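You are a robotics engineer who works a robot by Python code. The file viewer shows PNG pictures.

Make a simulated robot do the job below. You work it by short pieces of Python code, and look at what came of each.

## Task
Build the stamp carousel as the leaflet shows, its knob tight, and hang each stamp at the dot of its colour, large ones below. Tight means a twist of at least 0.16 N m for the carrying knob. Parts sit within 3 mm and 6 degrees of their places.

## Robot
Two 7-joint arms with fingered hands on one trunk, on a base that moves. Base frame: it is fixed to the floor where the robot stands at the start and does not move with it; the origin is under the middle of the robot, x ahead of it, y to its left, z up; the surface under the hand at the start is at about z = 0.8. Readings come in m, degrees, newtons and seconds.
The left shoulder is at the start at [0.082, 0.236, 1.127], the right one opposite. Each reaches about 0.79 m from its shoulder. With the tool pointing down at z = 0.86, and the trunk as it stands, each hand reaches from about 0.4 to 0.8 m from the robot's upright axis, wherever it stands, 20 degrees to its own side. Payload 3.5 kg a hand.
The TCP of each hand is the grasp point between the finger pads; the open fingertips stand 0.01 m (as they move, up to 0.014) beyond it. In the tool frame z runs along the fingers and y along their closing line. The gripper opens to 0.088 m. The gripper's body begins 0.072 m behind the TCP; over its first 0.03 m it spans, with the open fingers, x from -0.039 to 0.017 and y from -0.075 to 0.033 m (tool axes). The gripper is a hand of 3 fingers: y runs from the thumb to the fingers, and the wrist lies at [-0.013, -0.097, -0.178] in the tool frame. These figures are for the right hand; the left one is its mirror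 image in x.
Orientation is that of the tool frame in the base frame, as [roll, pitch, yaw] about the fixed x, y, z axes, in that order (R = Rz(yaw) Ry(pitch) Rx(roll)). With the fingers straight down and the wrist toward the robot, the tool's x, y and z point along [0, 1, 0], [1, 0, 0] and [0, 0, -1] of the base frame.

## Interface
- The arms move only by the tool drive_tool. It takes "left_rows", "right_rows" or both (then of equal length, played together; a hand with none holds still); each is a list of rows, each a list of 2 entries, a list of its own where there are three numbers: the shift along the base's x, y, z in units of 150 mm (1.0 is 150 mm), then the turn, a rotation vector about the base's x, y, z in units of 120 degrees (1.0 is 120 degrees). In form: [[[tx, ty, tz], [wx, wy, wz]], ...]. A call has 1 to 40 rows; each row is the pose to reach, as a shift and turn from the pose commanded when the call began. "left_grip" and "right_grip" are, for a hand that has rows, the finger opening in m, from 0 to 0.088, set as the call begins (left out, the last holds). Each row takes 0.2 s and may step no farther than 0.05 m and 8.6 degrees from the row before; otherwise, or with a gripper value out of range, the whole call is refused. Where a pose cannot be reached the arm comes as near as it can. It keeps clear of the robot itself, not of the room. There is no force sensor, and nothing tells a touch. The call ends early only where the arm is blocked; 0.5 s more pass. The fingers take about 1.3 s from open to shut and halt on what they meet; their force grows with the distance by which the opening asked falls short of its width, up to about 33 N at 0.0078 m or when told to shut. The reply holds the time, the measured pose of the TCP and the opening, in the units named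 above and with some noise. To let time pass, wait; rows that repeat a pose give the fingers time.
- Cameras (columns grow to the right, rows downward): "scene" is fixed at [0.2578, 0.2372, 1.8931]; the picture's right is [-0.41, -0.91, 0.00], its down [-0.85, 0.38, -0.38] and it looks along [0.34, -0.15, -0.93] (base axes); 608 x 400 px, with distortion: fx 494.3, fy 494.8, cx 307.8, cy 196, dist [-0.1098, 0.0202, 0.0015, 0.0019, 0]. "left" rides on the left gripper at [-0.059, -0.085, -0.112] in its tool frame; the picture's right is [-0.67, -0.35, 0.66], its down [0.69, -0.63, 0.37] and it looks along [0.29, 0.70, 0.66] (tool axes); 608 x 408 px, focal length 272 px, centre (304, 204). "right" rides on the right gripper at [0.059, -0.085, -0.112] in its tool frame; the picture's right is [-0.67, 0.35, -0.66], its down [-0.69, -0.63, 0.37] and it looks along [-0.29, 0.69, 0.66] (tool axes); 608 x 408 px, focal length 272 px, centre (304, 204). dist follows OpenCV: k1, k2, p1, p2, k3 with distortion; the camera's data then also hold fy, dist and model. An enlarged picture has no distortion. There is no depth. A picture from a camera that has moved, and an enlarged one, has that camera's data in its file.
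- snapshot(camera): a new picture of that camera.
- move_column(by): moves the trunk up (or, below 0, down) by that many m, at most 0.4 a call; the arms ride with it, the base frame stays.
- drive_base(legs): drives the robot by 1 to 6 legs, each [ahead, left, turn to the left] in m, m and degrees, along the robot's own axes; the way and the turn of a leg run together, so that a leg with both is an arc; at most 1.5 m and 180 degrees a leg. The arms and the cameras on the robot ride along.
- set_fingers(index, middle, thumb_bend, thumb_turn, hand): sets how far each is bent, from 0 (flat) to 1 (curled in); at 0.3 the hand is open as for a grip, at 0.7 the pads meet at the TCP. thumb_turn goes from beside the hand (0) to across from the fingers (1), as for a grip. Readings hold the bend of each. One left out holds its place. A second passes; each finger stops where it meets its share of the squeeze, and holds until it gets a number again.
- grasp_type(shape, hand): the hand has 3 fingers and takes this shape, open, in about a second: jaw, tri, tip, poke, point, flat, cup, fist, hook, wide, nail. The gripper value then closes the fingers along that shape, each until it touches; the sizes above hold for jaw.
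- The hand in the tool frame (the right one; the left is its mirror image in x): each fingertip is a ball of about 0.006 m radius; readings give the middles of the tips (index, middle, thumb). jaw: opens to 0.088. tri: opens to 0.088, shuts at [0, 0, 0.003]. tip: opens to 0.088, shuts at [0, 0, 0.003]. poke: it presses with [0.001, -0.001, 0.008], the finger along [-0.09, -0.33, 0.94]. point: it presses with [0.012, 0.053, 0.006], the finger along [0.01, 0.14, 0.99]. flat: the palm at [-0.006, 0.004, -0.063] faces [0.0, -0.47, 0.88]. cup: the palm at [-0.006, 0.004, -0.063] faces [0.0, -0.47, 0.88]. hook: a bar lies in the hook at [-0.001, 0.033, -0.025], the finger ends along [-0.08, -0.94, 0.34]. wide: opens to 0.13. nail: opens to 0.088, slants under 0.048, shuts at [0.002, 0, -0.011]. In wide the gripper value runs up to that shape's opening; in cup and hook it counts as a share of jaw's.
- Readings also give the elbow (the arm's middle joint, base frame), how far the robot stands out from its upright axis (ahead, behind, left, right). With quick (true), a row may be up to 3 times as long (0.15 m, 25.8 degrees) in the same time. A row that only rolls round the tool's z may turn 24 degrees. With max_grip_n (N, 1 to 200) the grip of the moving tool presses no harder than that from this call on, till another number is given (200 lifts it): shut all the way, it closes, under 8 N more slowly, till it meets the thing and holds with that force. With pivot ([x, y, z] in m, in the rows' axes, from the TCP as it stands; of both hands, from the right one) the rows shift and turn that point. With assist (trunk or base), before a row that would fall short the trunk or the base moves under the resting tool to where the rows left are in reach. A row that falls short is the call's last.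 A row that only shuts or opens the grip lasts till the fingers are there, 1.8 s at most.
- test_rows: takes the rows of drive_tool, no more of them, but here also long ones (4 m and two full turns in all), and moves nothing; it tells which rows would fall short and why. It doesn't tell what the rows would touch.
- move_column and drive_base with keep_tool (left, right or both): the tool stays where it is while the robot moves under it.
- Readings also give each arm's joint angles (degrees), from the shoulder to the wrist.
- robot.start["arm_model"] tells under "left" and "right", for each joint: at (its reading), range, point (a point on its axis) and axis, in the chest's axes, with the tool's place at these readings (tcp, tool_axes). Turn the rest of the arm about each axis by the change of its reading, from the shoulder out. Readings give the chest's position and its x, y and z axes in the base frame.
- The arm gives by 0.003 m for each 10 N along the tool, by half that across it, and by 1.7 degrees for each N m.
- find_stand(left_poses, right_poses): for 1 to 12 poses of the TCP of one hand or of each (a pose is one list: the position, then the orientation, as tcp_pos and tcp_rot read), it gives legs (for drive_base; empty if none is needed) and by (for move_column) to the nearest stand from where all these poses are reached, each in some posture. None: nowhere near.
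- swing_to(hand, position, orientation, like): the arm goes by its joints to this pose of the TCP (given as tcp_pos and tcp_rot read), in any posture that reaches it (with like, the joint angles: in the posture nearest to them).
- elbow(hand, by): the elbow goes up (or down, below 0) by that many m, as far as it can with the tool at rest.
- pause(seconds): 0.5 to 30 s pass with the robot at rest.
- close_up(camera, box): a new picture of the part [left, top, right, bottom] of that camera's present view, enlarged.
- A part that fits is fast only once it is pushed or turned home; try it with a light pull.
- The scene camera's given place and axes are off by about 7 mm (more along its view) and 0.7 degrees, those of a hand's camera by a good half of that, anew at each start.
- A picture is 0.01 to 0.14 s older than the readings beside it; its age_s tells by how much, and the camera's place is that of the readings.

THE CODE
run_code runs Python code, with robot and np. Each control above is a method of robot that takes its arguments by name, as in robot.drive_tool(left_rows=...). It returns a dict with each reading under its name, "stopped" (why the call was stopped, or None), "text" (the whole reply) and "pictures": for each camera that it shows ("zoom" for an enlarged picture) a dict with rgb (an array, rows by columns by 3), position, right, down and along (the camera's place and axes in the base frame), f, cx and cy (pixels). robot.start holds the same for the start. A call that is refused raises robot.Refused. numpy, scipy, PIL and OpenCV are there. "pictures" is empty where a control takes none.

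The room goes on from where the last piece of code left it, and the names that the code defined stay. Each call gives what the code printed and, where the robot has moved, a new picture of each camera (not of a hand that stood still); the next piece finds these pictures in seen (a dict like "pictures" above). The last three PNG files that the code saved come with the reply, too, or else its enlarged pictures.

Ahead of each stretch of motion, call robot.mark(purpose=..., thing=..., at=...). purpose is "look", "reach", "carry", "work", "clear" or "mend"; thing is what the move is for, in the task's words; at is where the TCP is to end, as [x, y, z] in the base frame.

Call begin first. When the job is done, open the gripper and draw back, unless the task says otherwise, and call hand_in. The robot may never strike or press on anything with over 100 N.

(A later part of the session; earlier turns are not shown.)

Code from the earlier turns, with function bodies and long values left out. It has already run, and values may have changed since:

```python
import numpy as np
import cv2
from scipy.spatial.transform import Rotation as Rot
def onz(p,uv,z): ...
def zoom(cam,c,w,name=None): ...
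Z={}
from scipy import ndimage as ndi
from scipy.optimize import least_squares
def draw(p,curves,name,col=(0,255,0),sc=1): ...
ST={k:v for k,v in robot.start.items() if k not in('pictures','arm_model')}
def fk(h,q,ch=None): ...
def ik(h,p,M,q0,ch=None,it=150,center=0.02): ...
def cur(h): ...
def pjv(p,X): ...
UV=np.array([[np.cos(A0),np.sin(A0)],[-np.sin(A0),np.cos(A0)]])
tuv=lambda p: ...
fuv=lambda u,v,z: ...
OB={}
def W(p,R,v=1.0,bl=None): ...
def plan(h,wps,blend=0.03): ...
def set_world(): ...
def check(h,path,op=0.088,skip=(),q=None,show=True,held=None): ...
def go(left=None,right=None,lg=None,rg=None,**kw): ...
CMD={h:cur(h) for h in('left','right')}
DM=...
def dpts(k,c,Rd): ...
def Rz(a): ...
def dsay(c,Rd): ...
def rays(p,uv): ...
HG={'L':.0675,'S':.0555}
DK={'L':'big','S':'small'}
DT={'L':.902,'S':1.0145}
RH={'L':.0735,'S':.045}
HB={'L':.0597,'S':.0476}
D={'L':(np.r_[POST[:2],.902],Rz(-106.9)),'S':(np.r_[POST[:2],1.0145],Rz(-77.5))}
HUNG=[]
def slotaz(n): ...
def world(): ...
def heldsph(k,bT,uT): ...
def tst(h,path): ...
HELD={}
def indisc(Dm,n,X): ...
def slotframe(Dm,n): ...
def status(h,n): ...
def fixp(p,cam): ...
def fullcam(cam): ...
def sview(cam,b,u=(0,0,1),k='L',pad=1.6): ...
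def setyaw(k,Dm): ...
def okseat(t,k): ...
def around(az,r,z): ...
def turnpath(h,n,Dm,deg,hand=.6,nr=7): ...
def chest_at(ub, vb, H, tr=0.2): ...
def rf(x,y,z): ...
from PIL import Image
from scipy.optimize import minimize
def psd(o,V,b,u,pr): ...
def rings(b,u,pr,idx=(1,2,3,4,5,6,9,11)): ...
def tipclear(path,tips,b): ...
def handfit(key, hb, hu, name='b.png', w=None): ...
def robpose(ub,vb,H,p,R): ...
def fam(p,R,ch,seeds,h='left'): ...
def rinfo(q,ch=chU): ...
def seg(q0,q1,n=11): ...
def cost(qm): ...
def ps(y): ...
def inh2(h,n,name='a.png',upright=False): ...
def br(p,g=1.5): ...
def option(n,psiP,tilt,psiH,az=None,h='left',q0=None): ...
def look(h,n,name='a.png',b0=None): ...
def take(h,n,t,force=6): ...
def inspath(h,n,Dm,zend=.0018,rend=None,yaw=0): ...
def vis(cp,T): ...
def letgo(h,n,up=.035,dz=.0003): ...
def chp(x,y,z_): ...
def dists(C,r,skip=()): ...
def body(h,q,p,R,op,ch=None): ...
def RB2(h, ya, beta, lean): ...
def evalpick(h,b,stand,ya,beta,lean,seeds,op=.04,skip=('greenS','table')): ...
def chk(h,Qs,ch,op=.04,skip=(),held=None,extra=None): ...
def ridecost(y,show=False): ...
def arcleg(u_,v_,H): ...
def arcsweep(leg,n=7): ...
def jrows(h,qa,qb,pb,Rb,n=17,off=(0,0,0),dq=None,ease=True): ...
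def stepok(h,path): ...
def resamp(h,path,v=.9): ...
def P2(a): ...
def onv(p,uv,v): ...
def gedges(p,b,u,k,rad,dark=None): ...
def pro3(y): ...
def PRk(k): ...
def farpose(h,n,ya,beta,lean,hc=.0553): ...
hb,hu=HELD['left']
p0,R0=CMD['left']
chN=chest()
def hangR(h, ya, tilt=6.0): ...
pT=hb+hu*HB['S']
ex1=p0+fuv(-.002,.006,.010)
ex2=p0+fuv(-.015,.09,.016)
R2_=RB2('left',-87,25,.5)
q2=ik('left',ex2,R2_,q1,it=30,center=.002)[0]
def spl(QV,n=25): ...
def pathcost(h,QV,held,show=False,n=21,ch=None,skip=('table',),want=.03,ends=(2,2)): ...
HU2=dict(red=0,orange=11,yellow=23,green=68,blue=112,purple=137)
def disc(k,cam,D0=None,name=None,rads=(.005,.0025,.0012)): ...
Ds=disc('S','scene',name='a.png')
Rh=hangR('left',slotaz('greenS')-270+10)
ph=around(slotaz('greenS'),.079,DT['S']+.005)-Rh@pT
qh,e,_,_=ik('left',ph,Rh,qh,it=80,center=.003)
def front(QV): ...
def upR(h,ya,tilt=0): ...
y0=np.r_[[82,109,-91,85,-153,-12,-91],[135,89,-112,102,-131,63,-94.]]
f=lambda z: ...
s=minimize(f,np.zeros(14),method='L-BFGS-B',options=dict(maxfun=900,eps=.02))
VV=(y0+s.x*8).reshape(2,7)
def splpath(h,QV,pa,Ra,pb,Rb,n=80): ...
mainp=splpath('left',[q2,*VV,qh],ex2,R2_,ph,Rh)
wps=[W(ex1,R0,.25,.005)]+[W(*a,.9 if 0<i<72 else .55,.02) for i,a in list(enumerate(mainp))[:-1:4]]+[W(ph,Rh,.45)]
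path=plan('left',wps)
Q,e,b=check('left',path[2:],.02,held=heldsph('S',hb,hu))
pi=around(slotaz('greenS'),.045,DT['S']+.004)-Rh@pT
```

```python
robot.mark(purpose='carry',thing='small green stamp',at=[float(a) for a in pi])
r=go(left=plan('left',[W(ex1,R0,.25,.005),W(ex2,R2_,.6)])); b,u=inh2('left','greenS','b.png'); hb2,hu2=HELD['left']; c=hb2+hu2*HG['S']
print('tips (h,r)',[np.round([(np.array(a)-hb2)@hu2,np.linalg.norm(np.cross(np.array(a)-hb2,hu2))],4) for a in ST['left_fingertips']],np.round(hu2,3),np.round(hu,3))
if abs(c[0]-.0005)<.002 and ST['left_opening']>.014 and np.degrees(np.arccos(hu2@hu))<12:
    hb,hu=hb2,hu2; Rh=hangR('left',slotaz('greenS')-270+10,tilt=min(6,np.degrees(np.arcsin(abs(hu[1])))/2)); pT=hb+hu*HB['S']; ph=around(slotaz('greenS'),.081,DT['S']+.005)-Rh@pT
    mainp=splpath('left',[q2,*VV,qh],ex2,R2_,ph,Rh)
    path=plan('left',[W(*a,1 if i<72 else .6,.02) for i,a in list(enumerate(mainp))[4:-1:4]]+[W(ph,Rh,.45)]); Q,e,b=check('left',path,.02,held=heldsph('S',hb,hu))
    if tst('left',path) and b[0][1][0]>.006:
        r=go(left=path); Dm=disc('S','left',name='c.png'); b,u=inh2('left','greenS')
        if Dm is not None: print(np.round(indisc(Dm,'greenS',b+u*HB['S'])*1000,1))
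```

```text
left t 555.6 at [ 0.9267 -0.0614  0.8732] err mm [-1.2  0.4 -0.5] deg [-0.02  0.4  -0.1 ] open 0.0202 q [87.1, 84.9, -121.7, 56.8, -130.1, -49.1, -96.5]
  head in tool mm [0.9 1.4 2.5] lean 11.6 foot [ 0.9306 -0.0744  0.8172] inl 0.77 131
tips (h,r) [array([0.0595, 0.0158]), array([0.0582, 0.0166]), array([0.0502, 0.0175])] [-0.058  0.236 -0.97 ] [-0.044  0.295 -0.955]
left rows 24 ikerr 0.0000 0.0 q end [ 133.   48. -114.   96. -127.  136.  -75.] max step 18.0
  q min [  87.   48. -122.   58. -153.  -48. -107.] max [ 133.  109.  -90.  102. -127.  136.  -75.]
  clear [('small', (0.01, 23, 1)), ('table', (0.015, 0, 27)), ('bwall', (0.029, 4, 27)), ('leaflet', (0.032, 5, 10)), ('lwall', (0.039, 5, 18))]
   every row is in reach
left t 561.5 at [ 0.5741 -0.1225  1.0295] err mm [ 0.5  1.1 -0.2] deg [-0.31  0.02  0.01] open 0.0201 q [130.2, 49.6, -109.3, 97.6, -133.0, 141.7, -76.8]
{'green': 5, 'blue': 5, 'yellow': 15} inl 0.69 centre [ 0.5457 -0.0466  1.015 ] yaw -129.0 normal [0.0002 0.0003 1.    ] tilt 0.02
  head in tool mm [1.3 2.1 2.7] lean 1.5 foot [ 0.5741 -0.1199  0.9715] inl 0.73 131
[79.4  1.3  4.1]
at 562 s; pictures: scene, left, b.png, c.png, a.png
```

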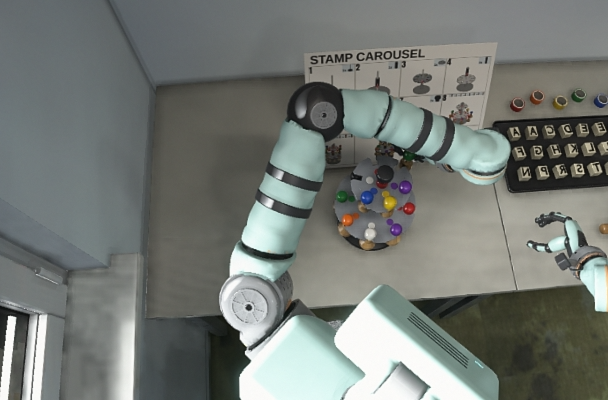

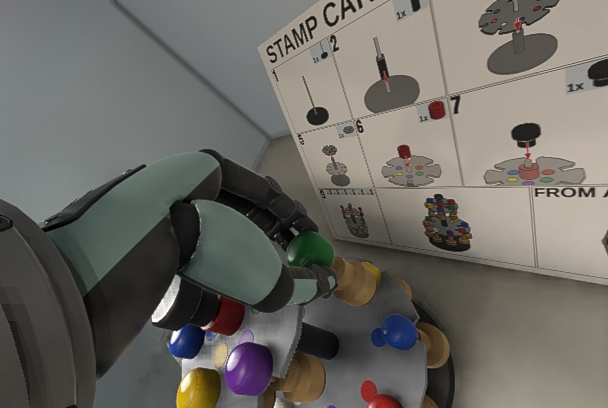

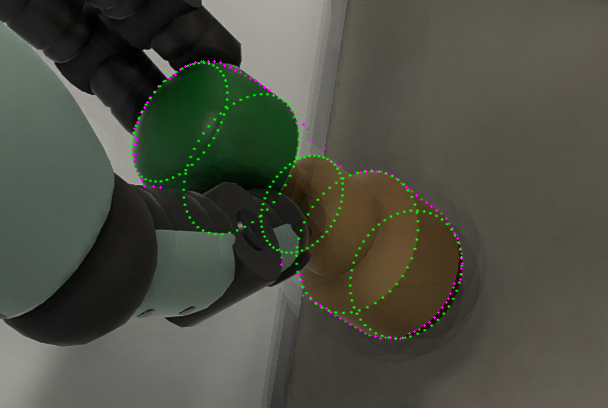

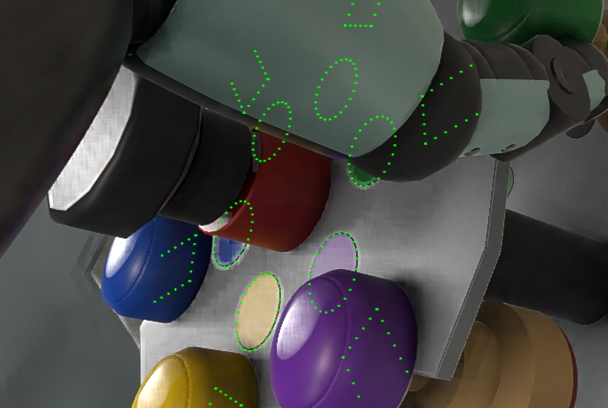

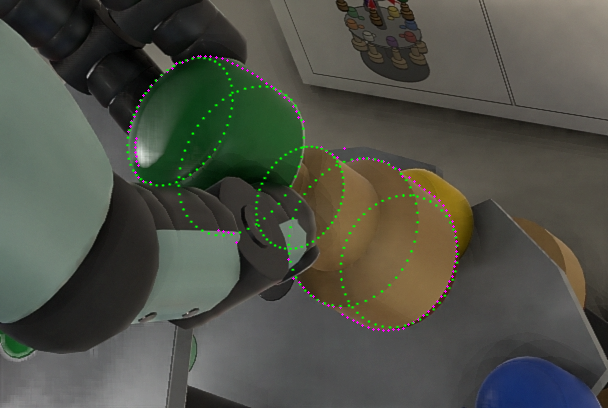

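```python
hb,hu=HELD['left']; print('tips (h,r)',[np.round([(np.array(a)-hb)@hu,np.linalg.norm(np.cross(np.array(a)-hb,hu))],4) for a in ST['left_fingertips']],np.round(hu,3))
# legs of the two tables, from the scene camera
z=fixp(zoom('scene',(440,310),120),'scene'); 
legs=np.array([[.36,-.105],[.36,-.145],[.36,-.183],[.36,-.223]])
draw(z,[fuv(a,b,0)[None] for a,b in legs],'z.png')
SR=[[88,72,-119,45,-150,-40,-70],[80,85,-105,45,-140,-45,-85],[60,100,-90,45,-150,-45,-85]]
for H,ub in ((50,.035),(65,.06),(78,.085),(90,.115)):
    for vsh in (-.22,-.28,-.34):
        vb=vsh-(.085*np.sin(np.radians(H))-.236*np.cos(np.radians(H))); stand=(ub,vb,H,.019); best=None
        for ya in (42,50,58):
            for beta in (18,23):
                o=evalpick('right',OB['redS'],stand,ya,beta,0,SR,skip=('redS','whiteS','table'))
                if o and (best is None or o[0]-beta*.0015>best[0]): best=(o[0]-beta*.0015,ya,beta,o)
        print(np.round(stand,3),best and best[1:])
```

```text
tips (h,r) [array([0.0573, 0.0143]), array([0.0574, 0.015 ]), array([0.0527, 0.0195])] [-0.082  0.149 -0.985]
[ 0.035 -0.133 50.     0.019] (42, 23, (-0.011, 'leaflet', 23, array([  73.,   74.,  -96.,   36., -156.,  -43.,  -77.]), 8, array([ 0.57, -0.24,  1.08])))
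[ 0.035 -0.193 50.     0.019] (42, 23, (-0.01, 'leaflet', 23, array([  77.,   64., -101.,   26., -156.,  -43.,  -73.]), 8, array([ 0.57, -0.25,  1.07])))
[ 0.035 -0.253 50.     0.019] None
[ 0.06  -0.197 65.     0.019] (50, 23, (0.007, 'leaflet', 23, array([  57.,   92.,  -91.,   49., -141.,  -45.,  -89.]), 23, array([ 0.61, -0.26,  1.11])))
[ 0.06  -0.257 65.     0.019] (58, 23, (0.011, 'leaflet', 22, array([  63.,   76.,  -93.,   23., -146.,  -62.,  -76.]), 18, array([ 0.61, -0.25,  1.06])))
[ 0.06  -0.317 65.     0.019] (50, 23, (0.012, 'leaflet', 23, array([  70.,   75.,  -96.,   31., -154.,  -42.,  -76.]), 10, array([ 0.61, -0.29,  1.07])))
[ 0.085 -0.254 78.     0.019] (58, 23, (0.009, 'leaflet', 22, array([  39.,  100.,  -91.,   51., -118.,  -58.,  -96.]), 46, array([ 0.64, -0.24,  1.13])))
[ 0.085 -0.314 78.     0.019] (58, 23, (0.019, 'leaflet', 22, array([  48.,   95.,  -90.,   46., -131.,  -51.,  -90.]), 33, array([ 0.64, -0.27,  1.11])))
[ 0.085 -0.374 78.     0.019] (58, 23, (0.021, 'bwall', 11, array([  63.,   86., -107.,   34., -129.,  -52.,  -84.]), 32, array([ 0.63, -0.28,  1.09])))
[ 0.115 -0.305 90.     0.019] (50, 18, (-0.008, 'leaflet', 22, array([  70.,  113., -134.,   67., -103.,  -46., -108.]), 13, array([ 0.65, -0.22,  1.18])))
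[ 0.115 -0.365 90.     0.019] (58, 23, (0.013, 'leaflet', 22, array([  34.,  105.,  -95.,   56., -103.,  -54., -103.]), 42, array([ 0.65, -0.26,  1.14])))
[ 0.115 -0.425 90.     0.019] (58, 18, (0.014, 'leaflet', 22, array([  45.,   98.,  -93.,   45., -131.,  -45.,  -84.]), 33, array([ 0.65, -0.29,  1.12])))
at 562 s; pictures: z.png
```

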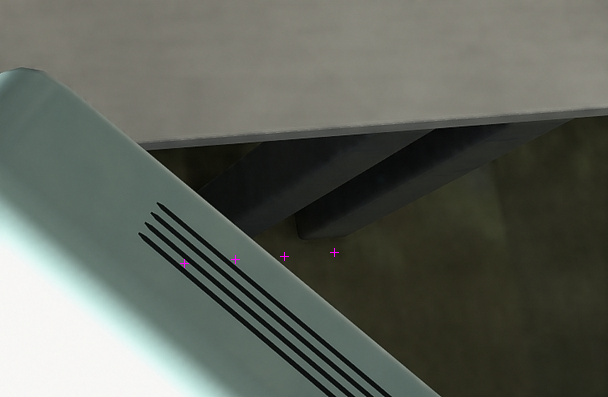

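```python
STR=(.09,-.36,78,.019); chR=chest_at(*STR); Dsave=D['S']; D['S']=(D['S'][0],Rz(172.5)); HUNG.append('greenS'); world()
for n in ('whiteS','redS'):
    az_=slotaz(n)
    for dy in (0,-12):
        R=RB2('right',az_+90+dy,10,0); pi=around(az_,.045,1.027)
        for sd in ([110,90,-110,70,-110,50,-120],[100,90,-110,60,-140,-30,-80],[110,80,-110,70,-60,-30,-150],[100,80,-100,70,20,30,110]):
            q,e,ea,P=ik('right',pi,R,sd,chR,it=80,center=.003); C,r_=body('right',q,pi,R,.034,chR); dd=dists(C,r_,('small',)); k=min(dd,key=lambda a:dd[a].min()); print(n,round(az_),dy,np.round(q),'%.4f'%e,np.round(tuv(P[3]),2),k,round(dd[k].min(),3))
HUNG.remove('greenS'); OB.pop('greenS'); D['S']=Dsave; world()
```

```text
whiteS 352 0 [ 130.   93. -124.  102.  -94.   31. -171.] 0.0146 [ 0.61 -0.27  1.24] blueS 0.004
whiteS 352 0 [ 132.   77. -146.   77. -163.  -35.  -59.] 0.0375 [ 0.58 -0.2   1.25] blueS 0.004
whiteS 352 0 [ 132.   77. -146.   77. -163.  -35.  -59.] 0.0375 [ 0.58 -0.2   1.25] blueS 0.004
whiteS 352 0 [ 137.   86. -137.   90.  -52.   32.  149.] 0.0000 [ 0.59 -0.25  1.26] blueS 0.004
whiteS 352 -12 [ 127.   91. -120.   97.  -91.   37. -171.] 0.0008 [ 0.61 -0.26  1.24] blueS 0.008
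whiteS 352 -12 [ 127.   91. -120.   97.  -91.   37. -171.] 0.0008 [ 0.61 -0.26  1.24] blueS 0.008
whiteS 352 -12 [ 127.   91. -120.   97.  -91.   37. -171.] 0.0008 [ 0.61 -0.26  1.24] blueS 0.008
whiteS 352 -12 [ 143.   83. -146.   92.  -60.   26.  171.] 0.0075 [ 0.58 -0.24  1.27] blueS 0.008
redS 292 0 [ 126.   87. -111.  114. -144.   87. -113.] 0.0000 [ 0.6  -0.24  1.24] greenS 0.006
redS 292 0 [ 141.   83. -131.  113. -137.   78. -105.] 0.0000 [ 0.58 -0.24  1.27] greenS 0.006
redS 292 0 [ 143.   82. -134.  113. -136.   76. -104.] 0.0000 [ 0.58 -0.24  1.28] greenS 0.006
redS 292 0 [ 138.   84. -128.  113.   87.  -80.  119.] 0.0000 [ 0.59 -0.24  1.27] greenS 0.006
redS 292 -12 [ 128.   81. -115.  111. -144.   97. -106.] 0.0000 [ 0.58 -0.21  1.25] greenS 0.003
redS 292 -12 [ 141.   77. -132.  110. -136.   87.  -99.] 0.0000 [ 0.56 -0.21  1.29] greenS 0.003
redS 292 -12 [ 144.   75. -136.  110. -134.   84.  -97.] 0.0000 [ 0.56 -0.21  1.3 ] greenS 0.003
redS 292 -12 [ 139.   78. -129.  110.   95.  -89.  132.] 0.0000 [ 0.57 -0.21  1.28] greenS 0.003
at 562 s; pictures: none, as the robot has not moved
```

```python
def insert(h,n,Dm,op=.036,**kw):
    path=plan(h,inspath(h,n,Dm,**kw),.004); Q,e,b=check(h,path,op,skip=(n,DK[n[-1]]))
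    if b[0][1][0]<.003: print('not moved'); return None,None
    go(**{h:path}); return status(h,n)
def status(h,n,cams=None):
    k=n[-1]; Dm=None
    for cam in cams or (h,'scene'):
        Dm=disc(k,cam,name='c.png')
        if Dm is not None: break
    if Dm is None: return None,None
    x,R=cur(h); b=x+R@HELD[h][0]; u=R@HELD[h][1]; setyaw(k,Dm)
    t=indisc(Dm,n,b+u*HB[k]); print('  head underside in slot frame mm',np.round(t*1000,1))
    p=sview(h,b,u,k,1.6); p['rgb']=(255*np.clip(p['rgb']/255*1.3,0,1)).astype(np.uint8); draw(p,rings(b,u,PRk(k),(4,9,12)),'a.png'); return Dm,t
Dm=(np.r_[(Dm[0][:2]+Ds[0][:2])/2,DT['S']],Rz(-129.05))
Dm,t=insert('left','greenS',Dm,zend=.003,rend=.0453); print(okseat(t,'S'))
z=zoom('scene',(392,168),102); Image.fromarray(z['rgb']).save('z.png')
```

```text
left rows 4 ikerr 0.0000 0.0 q end [ 133.   51. -111.  106. -129.  140.  -69.] max step 3.0
  q min [ 131.   49. -111.   98. -132.  140.  -76.] max [ 133.   51. -110.  106. -129.  141.  -69.]
  clear [('knob', (0.008, 3, 7)), ('purpleS', (0.011, 3, 5)), ('collar', (0.02, 3, 4)), ('post', (0.021, 3, 4)), ('purpleS_f', (0.034, 3, 2))]
left t 563.3 at [ 0.5613 -0.0908  1.0278] err mm [ 1.9  1.3 -0.2] deg [-0.12  0.1  -0.02] open 0.0201 q [133.5, 52.2, -110.4, 106.9, -129.8, 141.2, -69.9]
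{'purple': 0, 'blue': 8, 'yellow': 13} inl 0.70 centre [ 0.5453 -0.0454  1.0139] yaw -129.8 normal [0.0003 0.0005 1.    ] tilt 0.03
  head underside in slot frame mm [46.6  1.5  3.5]
True
at 563 s; pictures: scene, left, c.png, a.png, z.png
```

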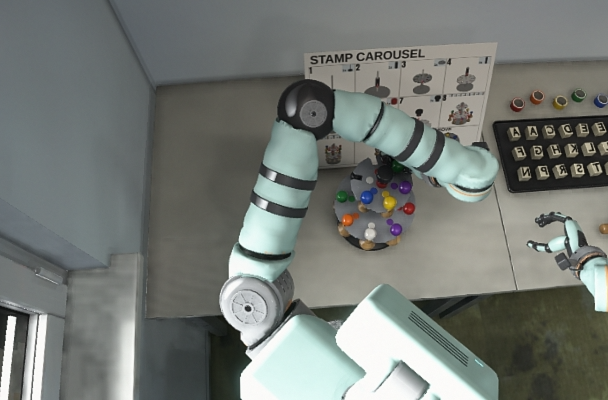

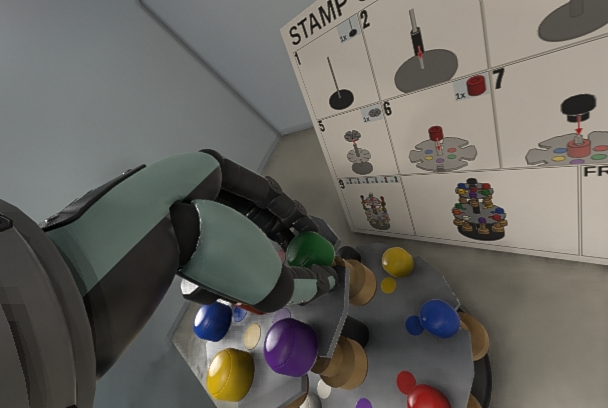

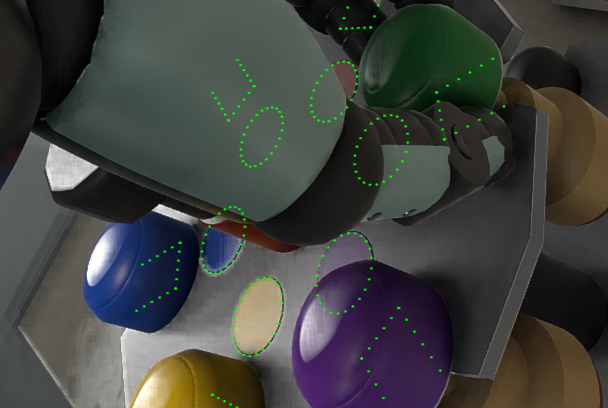

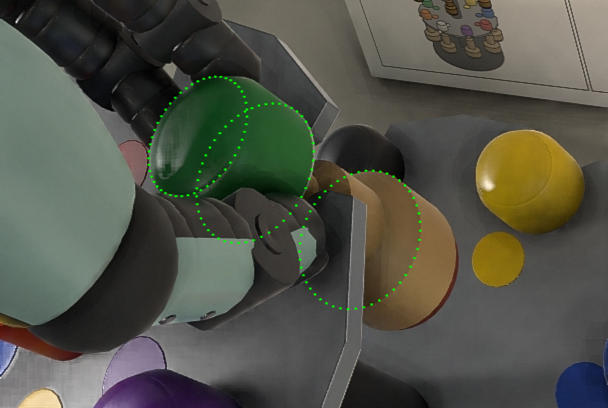

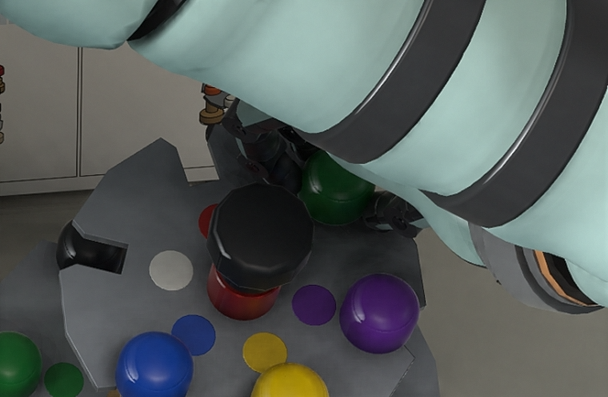

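```python
def hfit(n,cam,Dm,dz=0,name=None,p=None):
    k=n[-1]; F=slotframe(Dm,n); u=F[:,2]; pr=PRk(k); hp=np.r_[[[0,pr[9,1]]],pr[9:]]; b0=Dm[0]+F@[RH[k]+.0005,0,-pr[9,1]+dz]; x=np.zeros(2)
    if p is None:
        fc=fullcam(cam); c=b0+u*(pr[9,1]+.008); uv=pjv(fc,c[None])[0]
        if (uv<8).any() or (uv>[600,392]).any(): return None
        p=fixp(zoom(cam,uv,max(102,fc['f']*.075/np.linalg.norm(c-fc['position']))),cam)
    im=cv2.GaussianBlur(p['rgb'],(0,0),.8); hsv=cv2.cvtColor(im,cv2.COLOR_RGB2HSV).astype(float); imf=im.astype(np.float32); H_,W_=im.shape[:2]; px=p['f']/np.linalg.norm(b0+u*.06-p['position']); col=n[:-1]
    def own(h_): return (h_[1]<50 and h_[2]>70) if col=='white' else h_[2]<70 if col=='black' else abs((h_[0]-HU2[col]+90)%180-90)<11 and h_[1]>80
    for rad in (.004,.002,.001):
        b=b0+F[:,:2]@x; hull=cv2.convexHull(pjv(p,np.concatenate(rings(b,u,hp,(1,2,3,4,5,6)))).astype(np.float32))[:,0]; cen=hull.mean(0); ts=np.arange(-rad*px,rad*px,.4); pts=[]
        hl=np.concatenate([np.linspace(a,c_,max(1,int(np.linalg.norm(a-c_)/(px*.0012))),endpoint=False) for a,c_ in zip(hull,np.roll(hull,-1,0))])
        for a in hl:
            d=(a-cen)/np.linalg.norm(a-cen); U=a+ts[:,None]*d
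            if (U<4).any() or (U>[W_-5,H_-5]).any(): continue
            g=np.linalg.norm(np.gradient(np.log(8+np.array([ndi.map_coordinates(imf[...,j],[U[:,1]-.5,U[:,0]-.5],order=1) for j in range(3)]).T),axis=0),axis=1); j=int(np.argmax(g[1:-1]))+1
            i_,o_=(U[j]-3*d).astype(int),(U[j]+3*d).astype(int); hi_,ho=hsv[i_[1],i_[0]],hsv[o_[1],o_[0]]
            if own(hi_) and g[j]>.008 and (col in('white','black') or not own(ho)) and (ho[2]>38): pts.append(U[j])
        if len(pts)<12: print(' ',n,'not seen by',cam); return None
        o,V=rays(p,np.array(pts)); s=least_squares(lambda y:psd(o,V,b0+F[:,:2]@y,u,hp)*1000,x,x_scale=.001,loss='cauchy',f_scale=rad*200); x=s.x
    inl=np.abs(s.fun)<.35; print(' ',n,cam,'r %.1f side %.1f mm'%((RH[k]+.0005+x[0])*1000,x[1]*1000),'inl %d/%d of %d'%(inl.sum(),len(pts),len(hl)))
    if name:
        q=dict(p); q['rgb']=p['rgb'].copy()
        for a in pts: cv2.circle(q['rgb'],(int(a[0]),int(a[1])),1,(255,0,255),-1)
        draw(q,rings(b0+F[:,:2]@x,u,hp,(1,4)),name)
    return RH[k]+.0005+x[0],x[1]
Ds=disc('S','scene')
for n in ('purpleS','yellowS','blueS'): hfit(n,'scene',Ds)
g_=hfit('greenS','scene',Ds,dz=.0042,name='b.png')
def turn(h,n,Dm,deg,hand=.6,op=.034):
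    k=n[-1]; path=turnpath(h,n,Dm,deg,hand,max(5,int(abs(deg)/6.5)+1)); Q,e,b=check(h,path,op,skip=[n,DK[k]]+[m for m in HUNG if m[-1]==k])
    if b[0][1][0]<.003 or not tst(h,path): print('not moved'); return None,None
    robot.mark(purpose='work',thing=('large' if k=='L' else 'small')+' disc',at=list(map(float,path[-1][0]))); go(**{h:path})
    D[k]=(D[k][0],Rz(deg-np.sign(deg)*.7)@D[k][1]); world(); return status(h,n,('scene',h))
```

```text
{'purple': 38, 'red': 6, 'white': 38, 'blue': 28, 'yellow': 22} inl 0.73 centre [ 0.5447 -0.0462  1.0151] yaw -129.5 normal [-0.0001  0.001   1.    ] tilt 0.06
  purpleS scene r 45.9 side 0.4 mm inl 42/54 of 60
  yellowS scene r 45.5 side 0.4 mm inl 30/42 of 58
  blueS scene r 45.1 side 0.9 mm inl 35/50 of 58
  greenS not seen by scene
at 563 s; pictures: 1473_zoom.png, 1474_zoom.png, 1475_zoom.png
```

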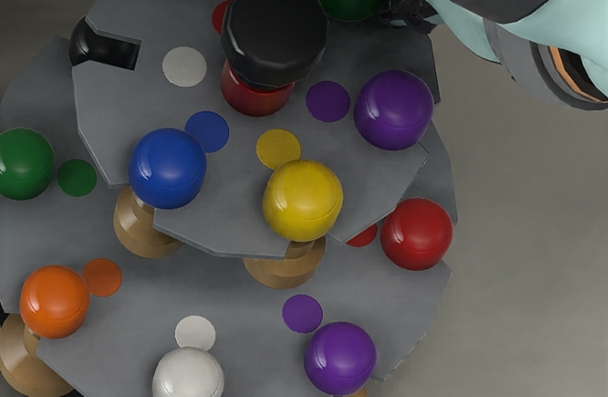

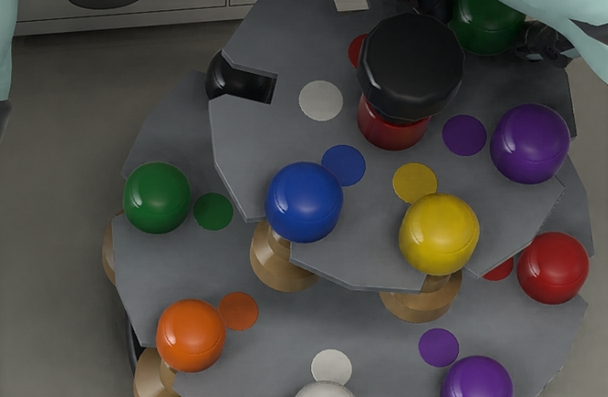

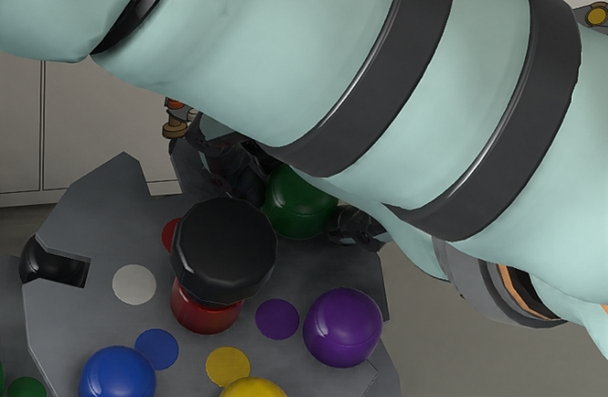

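```python
Dm2=(np.r_[(Dm[0][:2]+Ds[0][:2])/2,1.0142],Rz(-129.6)); x,R=cur('left'); print(np.round(indisc(Dm2,'greenS',x+R@(hb+hu*HB['S']))*1000,1)); RH['S']=.0453
Dm,t=turn('left','greenS',Dm2,-57,hand=.9)
Dl=disc('S','left'); x,R=cur('left')
if Dl is not None: print(np.round(indisc(Dl,'greenS',x+R@(hb+hu*HB['S']))*1000,1))
if Dm is not None: g_=hfit('greenS','scene',Dm,dz=.0035,name='b.png')
```

```text
[46.3  1.8  3.3]
left rows 10 ikerr 0.0000 0.0 q end [ 138.   61. -107.  133. -137.  114.  -78.] max step 4.0
  q min [ 134.   52. -111.  107. -137.  114.  -78.] max [ 138.   61. -107.  133. -129.  139.  -70.]
  clear [('knob', (0.006, 3, 7)), ('collar', (0.018, 8, 4)), ('post', (0.019, 3, 4)), ('sl1', (0.037, 9, 1)), ('redL', (0.096, 6, 2))]
   every row is in reach
left t 565.5 at [ 0.5159 -0.0827  1.0261] err mm [ 0.5  2.2 -1.2] deg [-0.13  0.1  -0.01] open 0.02 q [135.8, 62.4, -104.2, 134.0, -138.6, 117.3, -79.9]
too few dot edges
{'purple': 5, 'red': 6, 'blue': 10, 'yellow': 31} inl 0.74 centre [ 0.5429 -0.0469  1.015 ] yaw 175.9 normal [-0.0027  0.0018  1.    ] tilt 0.18
  head underside in slot frame mm [43.  -0.1  0.8]
{'purple': 6, 'red': 6, 'blue': 11, 'yellow': 26} inl 0.70 centre [ 0.5425 -0.0471  1.0153] yaw 175.8 normal [-0.0028  0.0016  1.    ] tilt 0.18
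[42.7  0.2  0.5]
  greenS not seen by scene
at 566 s; pictures: scene, left, c.png, a.png
```

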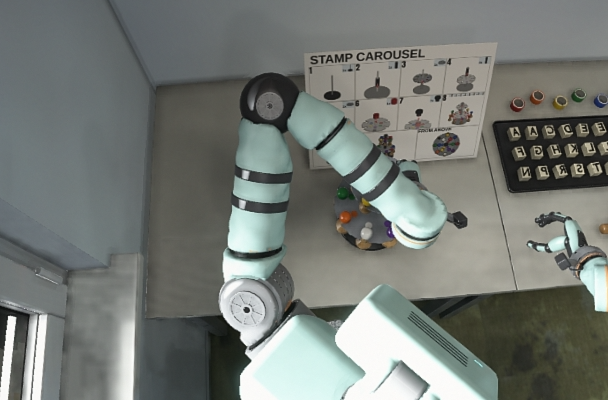

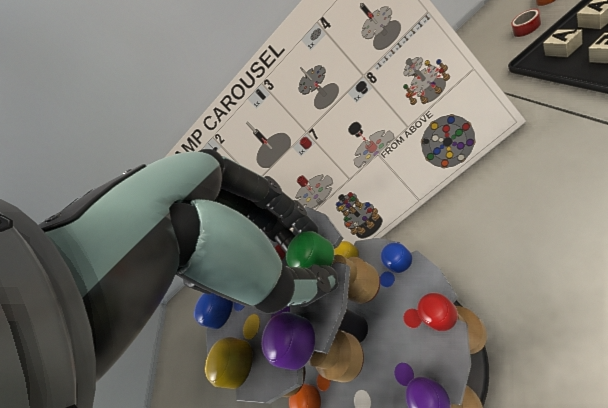

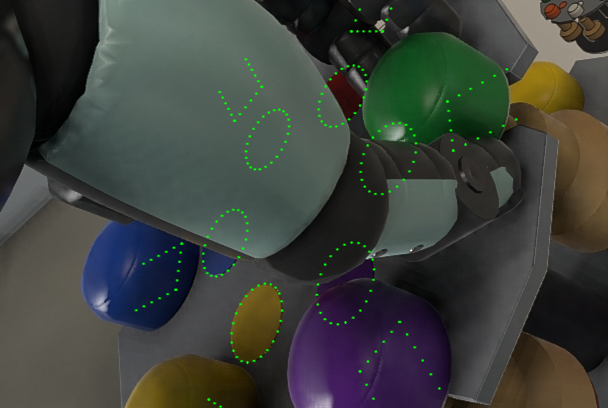

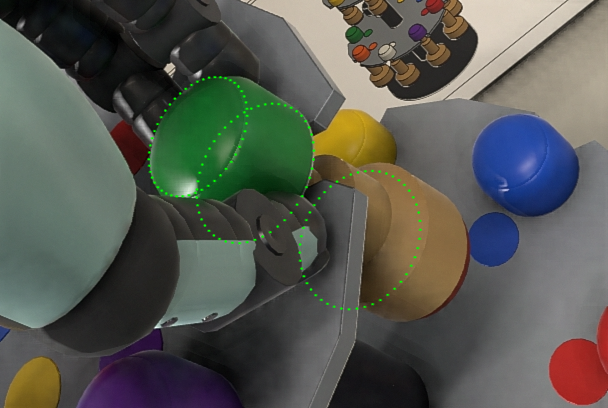

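```python
s=robot.snapshot(camera='right'); pr_=fixp(s['pictures']['right'],'right'); Image.fromarray(pr_['rgb']).resize((1216,816)).save('a.png')
for nme,uv,z_ in [('sign foot L',(491,169),.8),('sign foot R',(574,171),.8),('pot red',(302,133),.82),('pot purple',(418,130),.82),('tray corner',(268,150),.81),('tray near',(290,230),.81)]: print(nme,np.round(tuv(onz(pr_,uv,z_)),3))
f_=tuv(onz(pr_,(491,169),.8)); print('sign top',np.round(onv(pr_,(514,62),f_[1]),3))
STR=(.088,-.36,78,.019); chR=chest_at(*STR)
for n,sk in (('whiteS',('whiteS','table')),('redS',('redS','whiteS','table'))):
    for ya in (46,52,58):
        for beta in (14,18,22): print(n,ya,beta,evalpick('right',OB[n],STR,ya,beta,0,SR,skip=sk))
```

```text
sign foot L [ 0.695 -0.702  0.8  ]
sign foot R [ 0.677 -0.95   0.8  ]
pot red [ 0.804 -0.28   0.82 ]
pot purple [ 0.822 -0.572  0.82 ]
tray corner [ 0.759 -0.205  0.81 ]
tray near [ 0.565 -0.208  0.81 ]
sign top [ 0.804 -0.702  0.989]
whiteS 46 14 (0.013, 'leaflet', 16, array([  78.,  102., -120.,   61., -141.,  -30.,  -85.]), 23, array([ 0.64, -0.32,  1.16]))
whiteS 46 18 (0.014, 'redS', 0, array([  70.,  103., -113.,   63., -130.,  -30.,  -97.]), 34, array([ 0.64, -0.33,  1.15]))
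whiteS 46 22 (0.014, 'redS', 0, array([  62.,  103., -106.,   65., -118.,  -31., -108.]), 41, array([ 0.64, -0.34,  1.15]))
whiteS 52 14 (0.013, 'redS', 0, array([  74.,   99., -119.,   55., -139.,  -40.,  -84.]), 25, array([ 0.64, -0.32,  1.15]))
whiteS 52 18 (0.013, 'redS', 0, array([  67.,  100., -113.,   57., -130.,  -40.,  -93.]), 34, array([ 0.64, -0.32,  1.14]))
whiteS 52 22 (0.014, 'redS', 0, array([  61.,  101., -108.,   58., -121.,  -41., -101.]), 39, array([ 0.64, -0.33,  1.14]))
whiteS 58 14 (0.013, 'redS', 0, array([  70.,   96., -117.,   48., -136.,  -51.,  -83.]), 28, array([ 0.64, -0.31,  1.13]))
whiteS 58 18 (0.013, 'redS', 0, array([  65.,   97., -112.,   49., -129.,  -51.,  -89.]), 35, array([ 0.64, -0.31,  1.13]))
whiteS 58 22 (0.014, 'redS', 0, array([  60.,   97., -108.,   50., -121.,  -52.,  -95.]), 39, array([ 0.64, -0.32,  1.13]))
redS 46 14 (-0.011, 'leaflet', 23, array([  70.,   94., -105.,   52., -160.,  -28.,  -68.]), 4, array([ 0.64, -0.29,  1.13]))
redS 46 18 (-0.002, 'leaflet', 23, array([  63.,   95.,  -97.,   55., -151.,  -26.,  -80.]), 13, array([ 0.64, -0.3 ,  1.13]))
redS 46 22 (0.006, 'leaflet', 23, array([  56.,   96.,  -90.,   57., -139.,  -25.,  -93.]), 25, array([ 0.64, -0.31,  1.12]))
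redS 52 14 (-0.001, 'leaflet', 23, array([  66.,   91., -101.,   45., -157.,  -39.,  -69.]), 7, array([ 0.64, -0.28,  1.12]))
redS 52 18 (0.007, 'leaflet', 23, array([  61.,   93.,  -96.,   48., -149.,  -37.,  -79.]), 15, array([ 0.64, -0.29,  1.12]))
redS 52 22 (0.016, 'leaflet', 23, array([  56.,   93.,  -92.,   50., -140.,  -36.,  -88.]), 24, array([ 0.64, -0.3 ,  1.11]))
redS 58 14 (0.002, 'leaflet', 22, array([  63.,   87.,  -99.,   35., -153.,  -51.,  -69.]), 11, array([ 0.64, -0.27,  1.1 ]))
redS 58 18 (0.013, 'leaflet', 22, array([  60.,   89.,  -96.,   38., -147.,  -49.,  -76.]), 17, array([ 0.64, -0.28,  1.1 ]))
redS 58 22 (0.02, 'leaflet', 22, array([  63.,   89., -106.,   40., -130.,  -50.,  -86.]), 34, array([ 0.64, -0.28,  1.1 ]))
at 566 s; pictures: a.png
```

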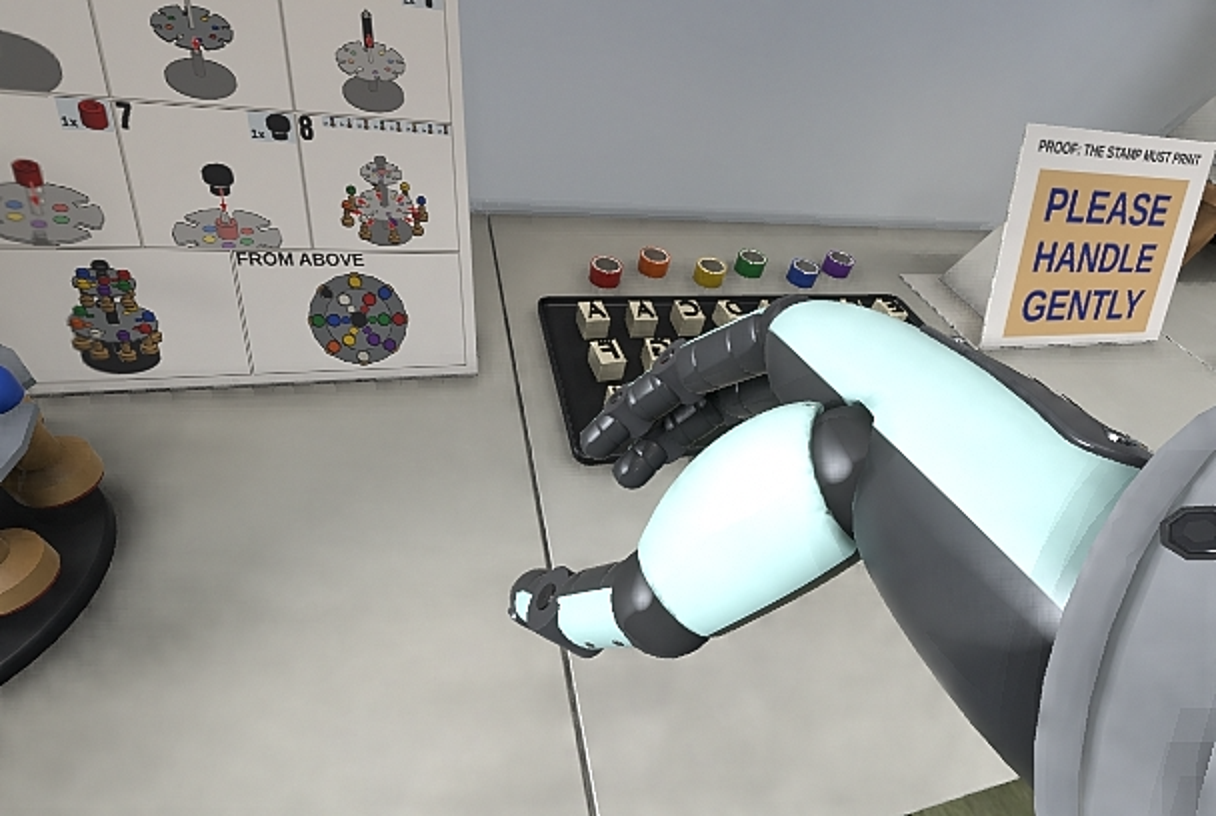

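```python
_d0=dists
BOX={'sign':(.67,.87,-.96,-.69,1.0),'frame':(.4,.95,-1.6,-1.0,1.35),'maze':(.33,.6,-.75,-.3,.86)}
def dists(C,r,skip=()):
    d=_d0(C,r,skip); U=C[:,:2]@UV.T
    for n,(u0,u1,v0,v1,z1) in BOX.items(): d[n]=np.sqrt(np.maximum(np.maximum(u0-U[:,0],U[:,0]-u1),0)**2+np.maximum(np.maximum(v0-U[:,1],U[:,1]-v1),0)**2+np.maximum(C[:,2]-z1,0)**2)-r
    return d
Rrd=RB2('right',52,22,0); qrd,e,_,_=ik('right',fuv(.835,-.27,.95),Rrd,[61,110,-108,70,-121,-41,-101],chR,it=60,center=.003); print(np.round(qrd),e,chk('right',[qrd],chR))
qr=np.array(ST['right_joint angles']); xe,Re,_,_=fk('right',qrd); print(np.round(tuv(xe),3))
pathR,Qs=jrows('right',qr,qrd,xe,Re,60,ease=False); pathR=resamp('right',pathR,.95); print(len(pathR),stepok('right',pathR)); QR,_,_=check('right',pathR,.038); tst('right',pathR)
p0,R0=CMD['left']; HUNG.append('greenS'); world(); ql=np.array(ST['left_joint angles'])
for pk,ya in (((.42,.20,1.15),-15),((.38,.16,1.15),-15),((.42,.12,1.15),-20)):
    Rk=RB2('left',ya,10,10); pathL=plan('left',[W(p0-R0[:,2]*.06,R0,.6,.02),W(rf(*pk),Rk,1)]); QL,e,b=check('left',pathL,.036,skip=('greenS',),show=False); print(pk,np.round(QL[-1]),b[:3])
    sv=dict(ST); ST['left_joint angles']=list(QL[-1]); ST['right_joint angles']=list(qrd); leg=arcleg(*STR[:3]); arcsweep(leg,9); ST.update(sv)
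HUNG.remove('greenS'); OB.pop('greenS'); set_world(); print(leg)
```

```text
[  53.  134. -113.   86. -114.  -59. -106.] 1.6580108763524374e-08 [('bwall', (0.087, 0, 11)), ('tray', (0.097, 0, 2)), ('leaflet', (0.112, 0, 3)), ('table', (0.132, 0, 2))]
[-0.247 -0.393  0.95 ]
21 (np.float64(0.04217574517475154), np.float64(3.8759795494593554))
right rows 21 ikerr 0.0000 0.0 q end [  57.  134. -115.   86. -118.  -57. -105.] max step 6.0
  q min [  57.   73. -115.   86. -118.  -57. -121.] max [  99.  134.  -86.  110. -102.   35. -105.]
  clear [('maze', (0.058, 5, 1)), ('table', (0.116, 6, 1)), ('tool', (0.145, 5, 1)), ('tray', (0.184, 0, 1)), ('redL', (0.251, 0, 2))]
   every row is in reach
(0.42, 0.2, 1.15) [ 154.   73. -104.  130. -131.  126.  -95.] [('knob', (0.006, 0, 4)), ('small', (0.009, 0, 2)), ('purpleS', (0.014, 0, 2))]
[-0.001  0.229] -29 base vmax 0.542 umax 0.302 chest umax 0.231 [('knob', (0.097, 0, 0)), ('maze', (0.45, 0, 0))]
[-0.061  0.151] -14 base vmax 0.419 umax 0.213 chest umax 0.164 [('lwall', (0.121, 0, 18)), ('maze', (0.312, 0, 0))]
[-0.098  0.059] 1 base vmax 0.274 umax 0.136 chest umax 0.109 [('lwall', (0.143, 0, 18)), ('maze', (0.168, 0, 0))]
[-0.11  -0.039] 17 base vmax 0.228 umax 0.170 chest umax 0.118 [('lwall', (0.201, 0, 18)), ('maze', (0.077, 0, 2))]
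[-0.095 -0.136] 32 base vmax 0.164 umax 0.211 chest umax 0.137 [('lwall', (0.29, 0, 18)), ('maze', (0.072, 0, 2))]
[-0.055 -0.227] 47 base vmax 0.085 umax 0.255 chest umax 0.165 [('purpleS', (0.384, 0, 16)), ('maze', (0.074, 0, 2))]
[ 0.007 -0.303] 63 base vmax -0.002 umax 0.300 chest umax 0.213 [('purpleS', (0.415, 0, 16)), ('tray', (0.097, 0, 2))]
[ 0.088 -0.36 ] 78 base vmax -0.091 umax 0.341 chest umax 0.285 [('purpleS', (0.441, 0, 16)), ('bwall', (0.087, 0, 11))]
(0.38, 0.16, 1.15) [ 156.   66.  -98.  133. -125.  131.  -88.] [('knob', (0.006, 0, 4)), ('small', (0.01, 0, 2)), ('purpleS', (0.014, 0, 2))]
[-0.001  0.229] -29 base vmax 0.542 umax 0.302 chest umax 0.231 [('knob', (0.119, 0, 0)), ('maze', (0.45, 0, 0))]
[-0.061  0.151] -14 base vmax 0.419 umax 0.213 chest umax 0.164 [('lwall', (0.154, 0, 18)), ('maze', (0.312, 0, 0))]
[-0.098  0.059] 1 base vmax 0.274 umax 0.136 chest umax 0.109 [('lwall', (0.175, 0, 18)), ('maze', (0.168, 0, 0))]
[-0.11  -0.039] 17 base vmax 0.228 umax 0.170 chest umax 0.118 [('lwall', (0.23, 0, 18)), ('maze', (0.077, 0, 2))]
[-0.095 -0.136] 32 base vmax 0.164 umax 0.211 chest umax 0.137 [('lwall', (0.314, 0, 18)), ('maze', (0.072, 0, 2))]
[-0.055 -0.227] 47 base vmax 0.085 umax 0.255 chest umax 0.165 [('purpleS', (0.389, 0, 16)), ('maze', (0.074, 0, 2))]
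[ 0.007 -0.303] 63 base vmax -0.002 umax 0.300 chest umax 0.213 [('purpleS', (0.411, 0, 16)), ('tray', (0.097, 0, 2))]
[ 0.088 -0.36 ] 78 base vmax -0.091 umax 0.341 chest umax 0.285 [('purpleS', (0.429, 0, 16)), ('bwall', (0.087, 0, 11))]
(0.42, 0.12, 1.15) [ 152.   59.  -97.  124. -127.  125.  -89.] [('knob', (0.006, 0, 4)), ('small', (0.01, 0, 2)), ('purpleS', (0.014, 0, 2))]
[-0.001  0.229] -29 base vmax 0.542 umax 0.302 chest umax 0.231 [('knob', (0.101, 0, 1)), ('maze', (0.45, 0, 0))]
[-0.061  0.151] -14 base vmax 0.419 umax 0.213 chest umax 0.164 [('knob', (0.14, 0, 0)), ('maze', (0.312, 0, 0))]
[-0.098  0.059] 1 base vmax 0.274 umax 0.136 chest umax 0.109 [('yellowS', (0.184, 0, 0)), ('maze', (0.168, 0, 0))]
[-0.11  -0.039] 17 base vmax 0.228 umax 0.170 chest umax 0.118 [('yellowS', (0.239, 0, 0)), ('maze', (0.077, 0, 2))]
[-0.095 -0.136] 32 base vmax 0.164 umax 0.211 chest umax 0.137 [('purpleS', (0.296, 0, 0)), ('maze', (0.072, 0, 2))]
[-0.055 -0.227] 47 base vmax 0.085 umax 0.255 chest umax 0.165 [('purpleS', (0.342, 0, 2)), ('maze', (0.074, 0, 2))]
[ 0.007 -0.303] 63 base vmax -0.002 umax 0.300 chest umax 0.213 [('purpleS', (0.372, 0, 16)), ('tray', (0.097, 0, 2))]
[ 0.088 -0.36 ] 78 base vmax -0.091 umax 0.341 chest umax 0.285 [('purpleS', (0.389, 0, 16)), ('bwall', (0.087, 0, 11))]
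[np.float64(-0.2135785351081701), np.float64(-0.7626856853002298), np.float64(122.8)]
at 566 s; pictures: scene
```

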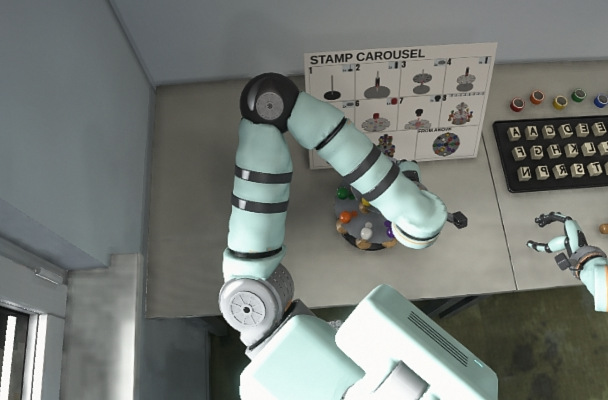

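```python
import inspect
p0,R0=CMD['left']
w=letgo('left','greenS')
pathL=plan('left',[W(p0-R0[:,2]*.06,R0,.6,.02),W(rf(.42,.20,1.15),RB2('left',-15,10,10),1)])
print(len(pathL),len(pathR))
Q,e,b=check('left',pathL,.038,skip=('greenS',))
print(b[:3])
```

```text
left t 567.4 at [ 0.5158 -0.0827  1.0261] err mm [ 0.4  2.2 -1.5] deg [0.   0.16 0.08] open 0.04 q [135.8, 62.4, -104.2, 134.0, -138.5, 117.4, -79.9]
6 21
left rows 6 ikerr 0.0000 0.0 q end [ 154.   73. -104.  130. -131.  126.  -95.] max step 5.0
  q min [ 137.   62. -104.  130. -138.  117.  -95.] max [ 154.   73. -103.  133. -131.  126.  -81.]
  clear [('knob', (0.006, 0, 4)), ('small', (0.009, 0, 2)), ('purpleS', (0.014, 0, 2)), ('collar', (0.019, 0, 1)), ('post', (0.022, 0, 4))]
[('knob', (0.006, 0, 4)), ('small', (0.009, 0, 2)), ('purpleS', (0.014, 0, 2))]
at 567 s; pictures: scene, left
```

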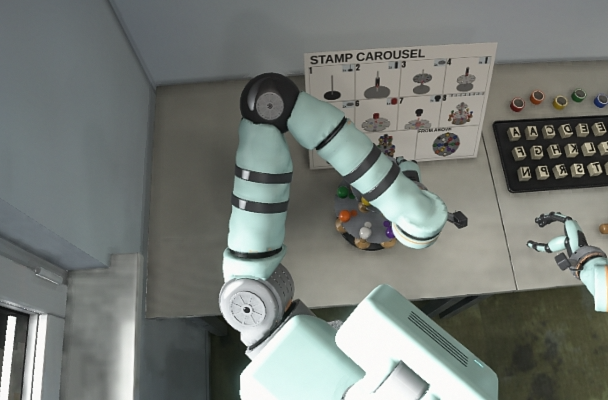

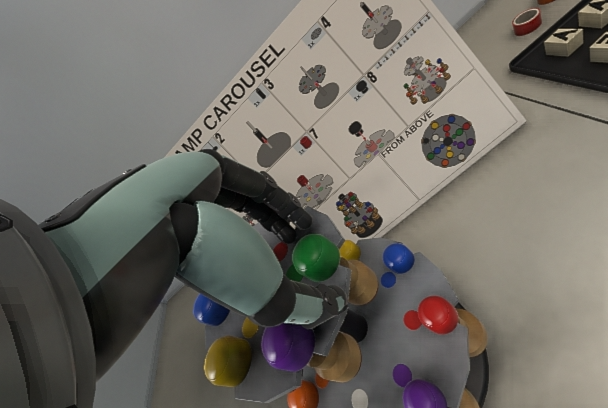

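```python
robot.mark(purpose='clear',thing='small green stamp',at=list(map(float,pathL[-1][0])))
r=go(left=pathL,right=pathR)
print(ST['right_joint angles'],qrd)
Dm=disc('S','left',name='c.png')
print(Dm)
```

```text
left t 572.9 at [ 0.5311 -0.049   1.1489] err mm [ 0.   0.9 -1.1] deg [ 0.12  0.07 -0.02] open 0.0382 q [154.5, 73.3, -103.5, 130.3, -130.9, 126.7, -95.4]
right t 572.9 at [-0.3651 -0.285   0.9485] err mm [ 1.7 -0.5 -1.1] deg [-0.07  0.1  -0.03] open 0.0393 q [59.3, 135.6, -115.0, 86.3, -119.8, -55.9, -104.1]
[59.3, 135.6, -115.0, 86.3, -119.8, -55.9, -104.1] [  53.4161  133.8083 -113.0087   85.7088 -114.0558  -58.6565 -105.7796]
{'purple': 36, 'green': 38, 'red': 43, 'blue': 15, 'yellow': 41} inl 0.93 centre [ 0.5451 -0.0465  1.0132] yaw 174.4 normal [-0.0004  0.001   1.    ] tilt 0.06
(array([ 0.5451, -0.0465,  1.0132]), array([[-0.9953, -0.0968, -0.0004],
       [ 0.0968, -0.9953,  0.001 ],
       [-0.0005,  0.001 ,  1.    ]]))
at 573 s; pictures: scene, right, left, c.png
```

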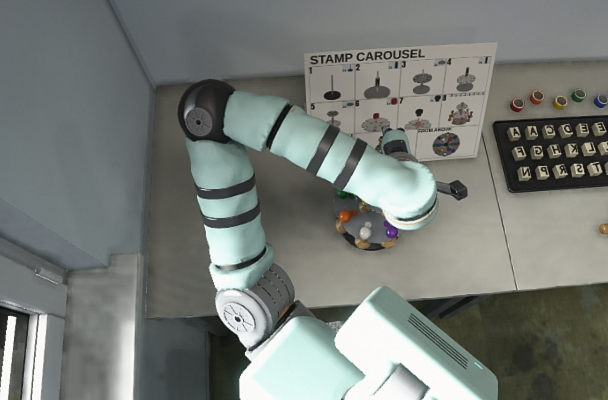

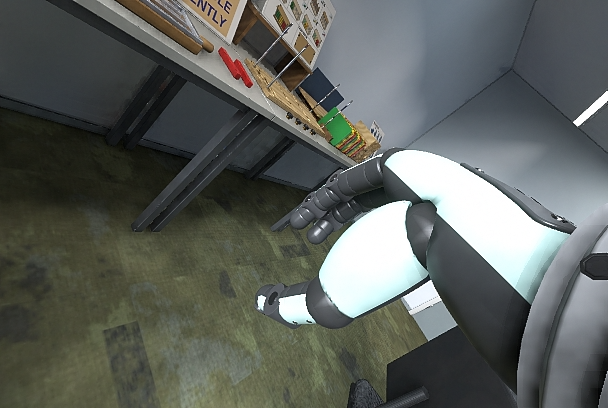

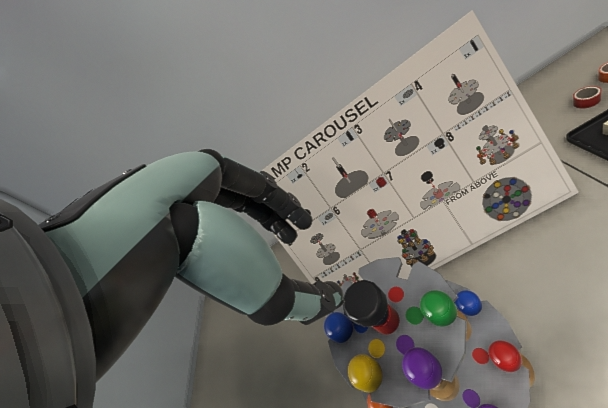

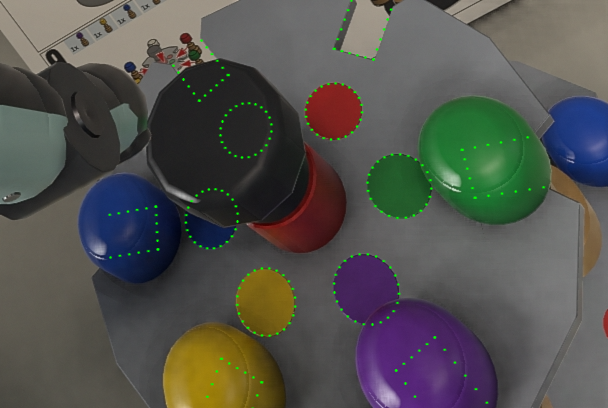

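```python
setyaw('S',Dm)
for n in ('greenS','purpleS','yellowS','blueS'):
    try: print(n,hfit(n,'left',Dm,name='h_%s.png'%n))
    except Exception as ex: print(n,ex)
```

```text
  greenS left r 45.3 side 0.5 mm inl 51/52 of 62
greenS (np.float64(0.0453255956471633), np.float64(0.0004929696563053829))
  purpleS left r 45.6 side 0.0 mm inl 49/49 of 58
purpleS (np.float64(0.045626160639798644), np.float64(3.806550740933995e-05))
  yellowS left r 45.7 side 0.2 mm inl 60/60 of 62
yellowS (np.float64(0.04571070305878869), np.float64(0.00018915536134668618))
  blueS left r 45.5 side 0.9 mm inl 38/39 of 64
blueS (np.float64(0.04546725500639334), np.float64(0.0009376116346487072))
at 573 s; pictures: h_purpleS.png, h_yellowS.png, h_blueS.png
```

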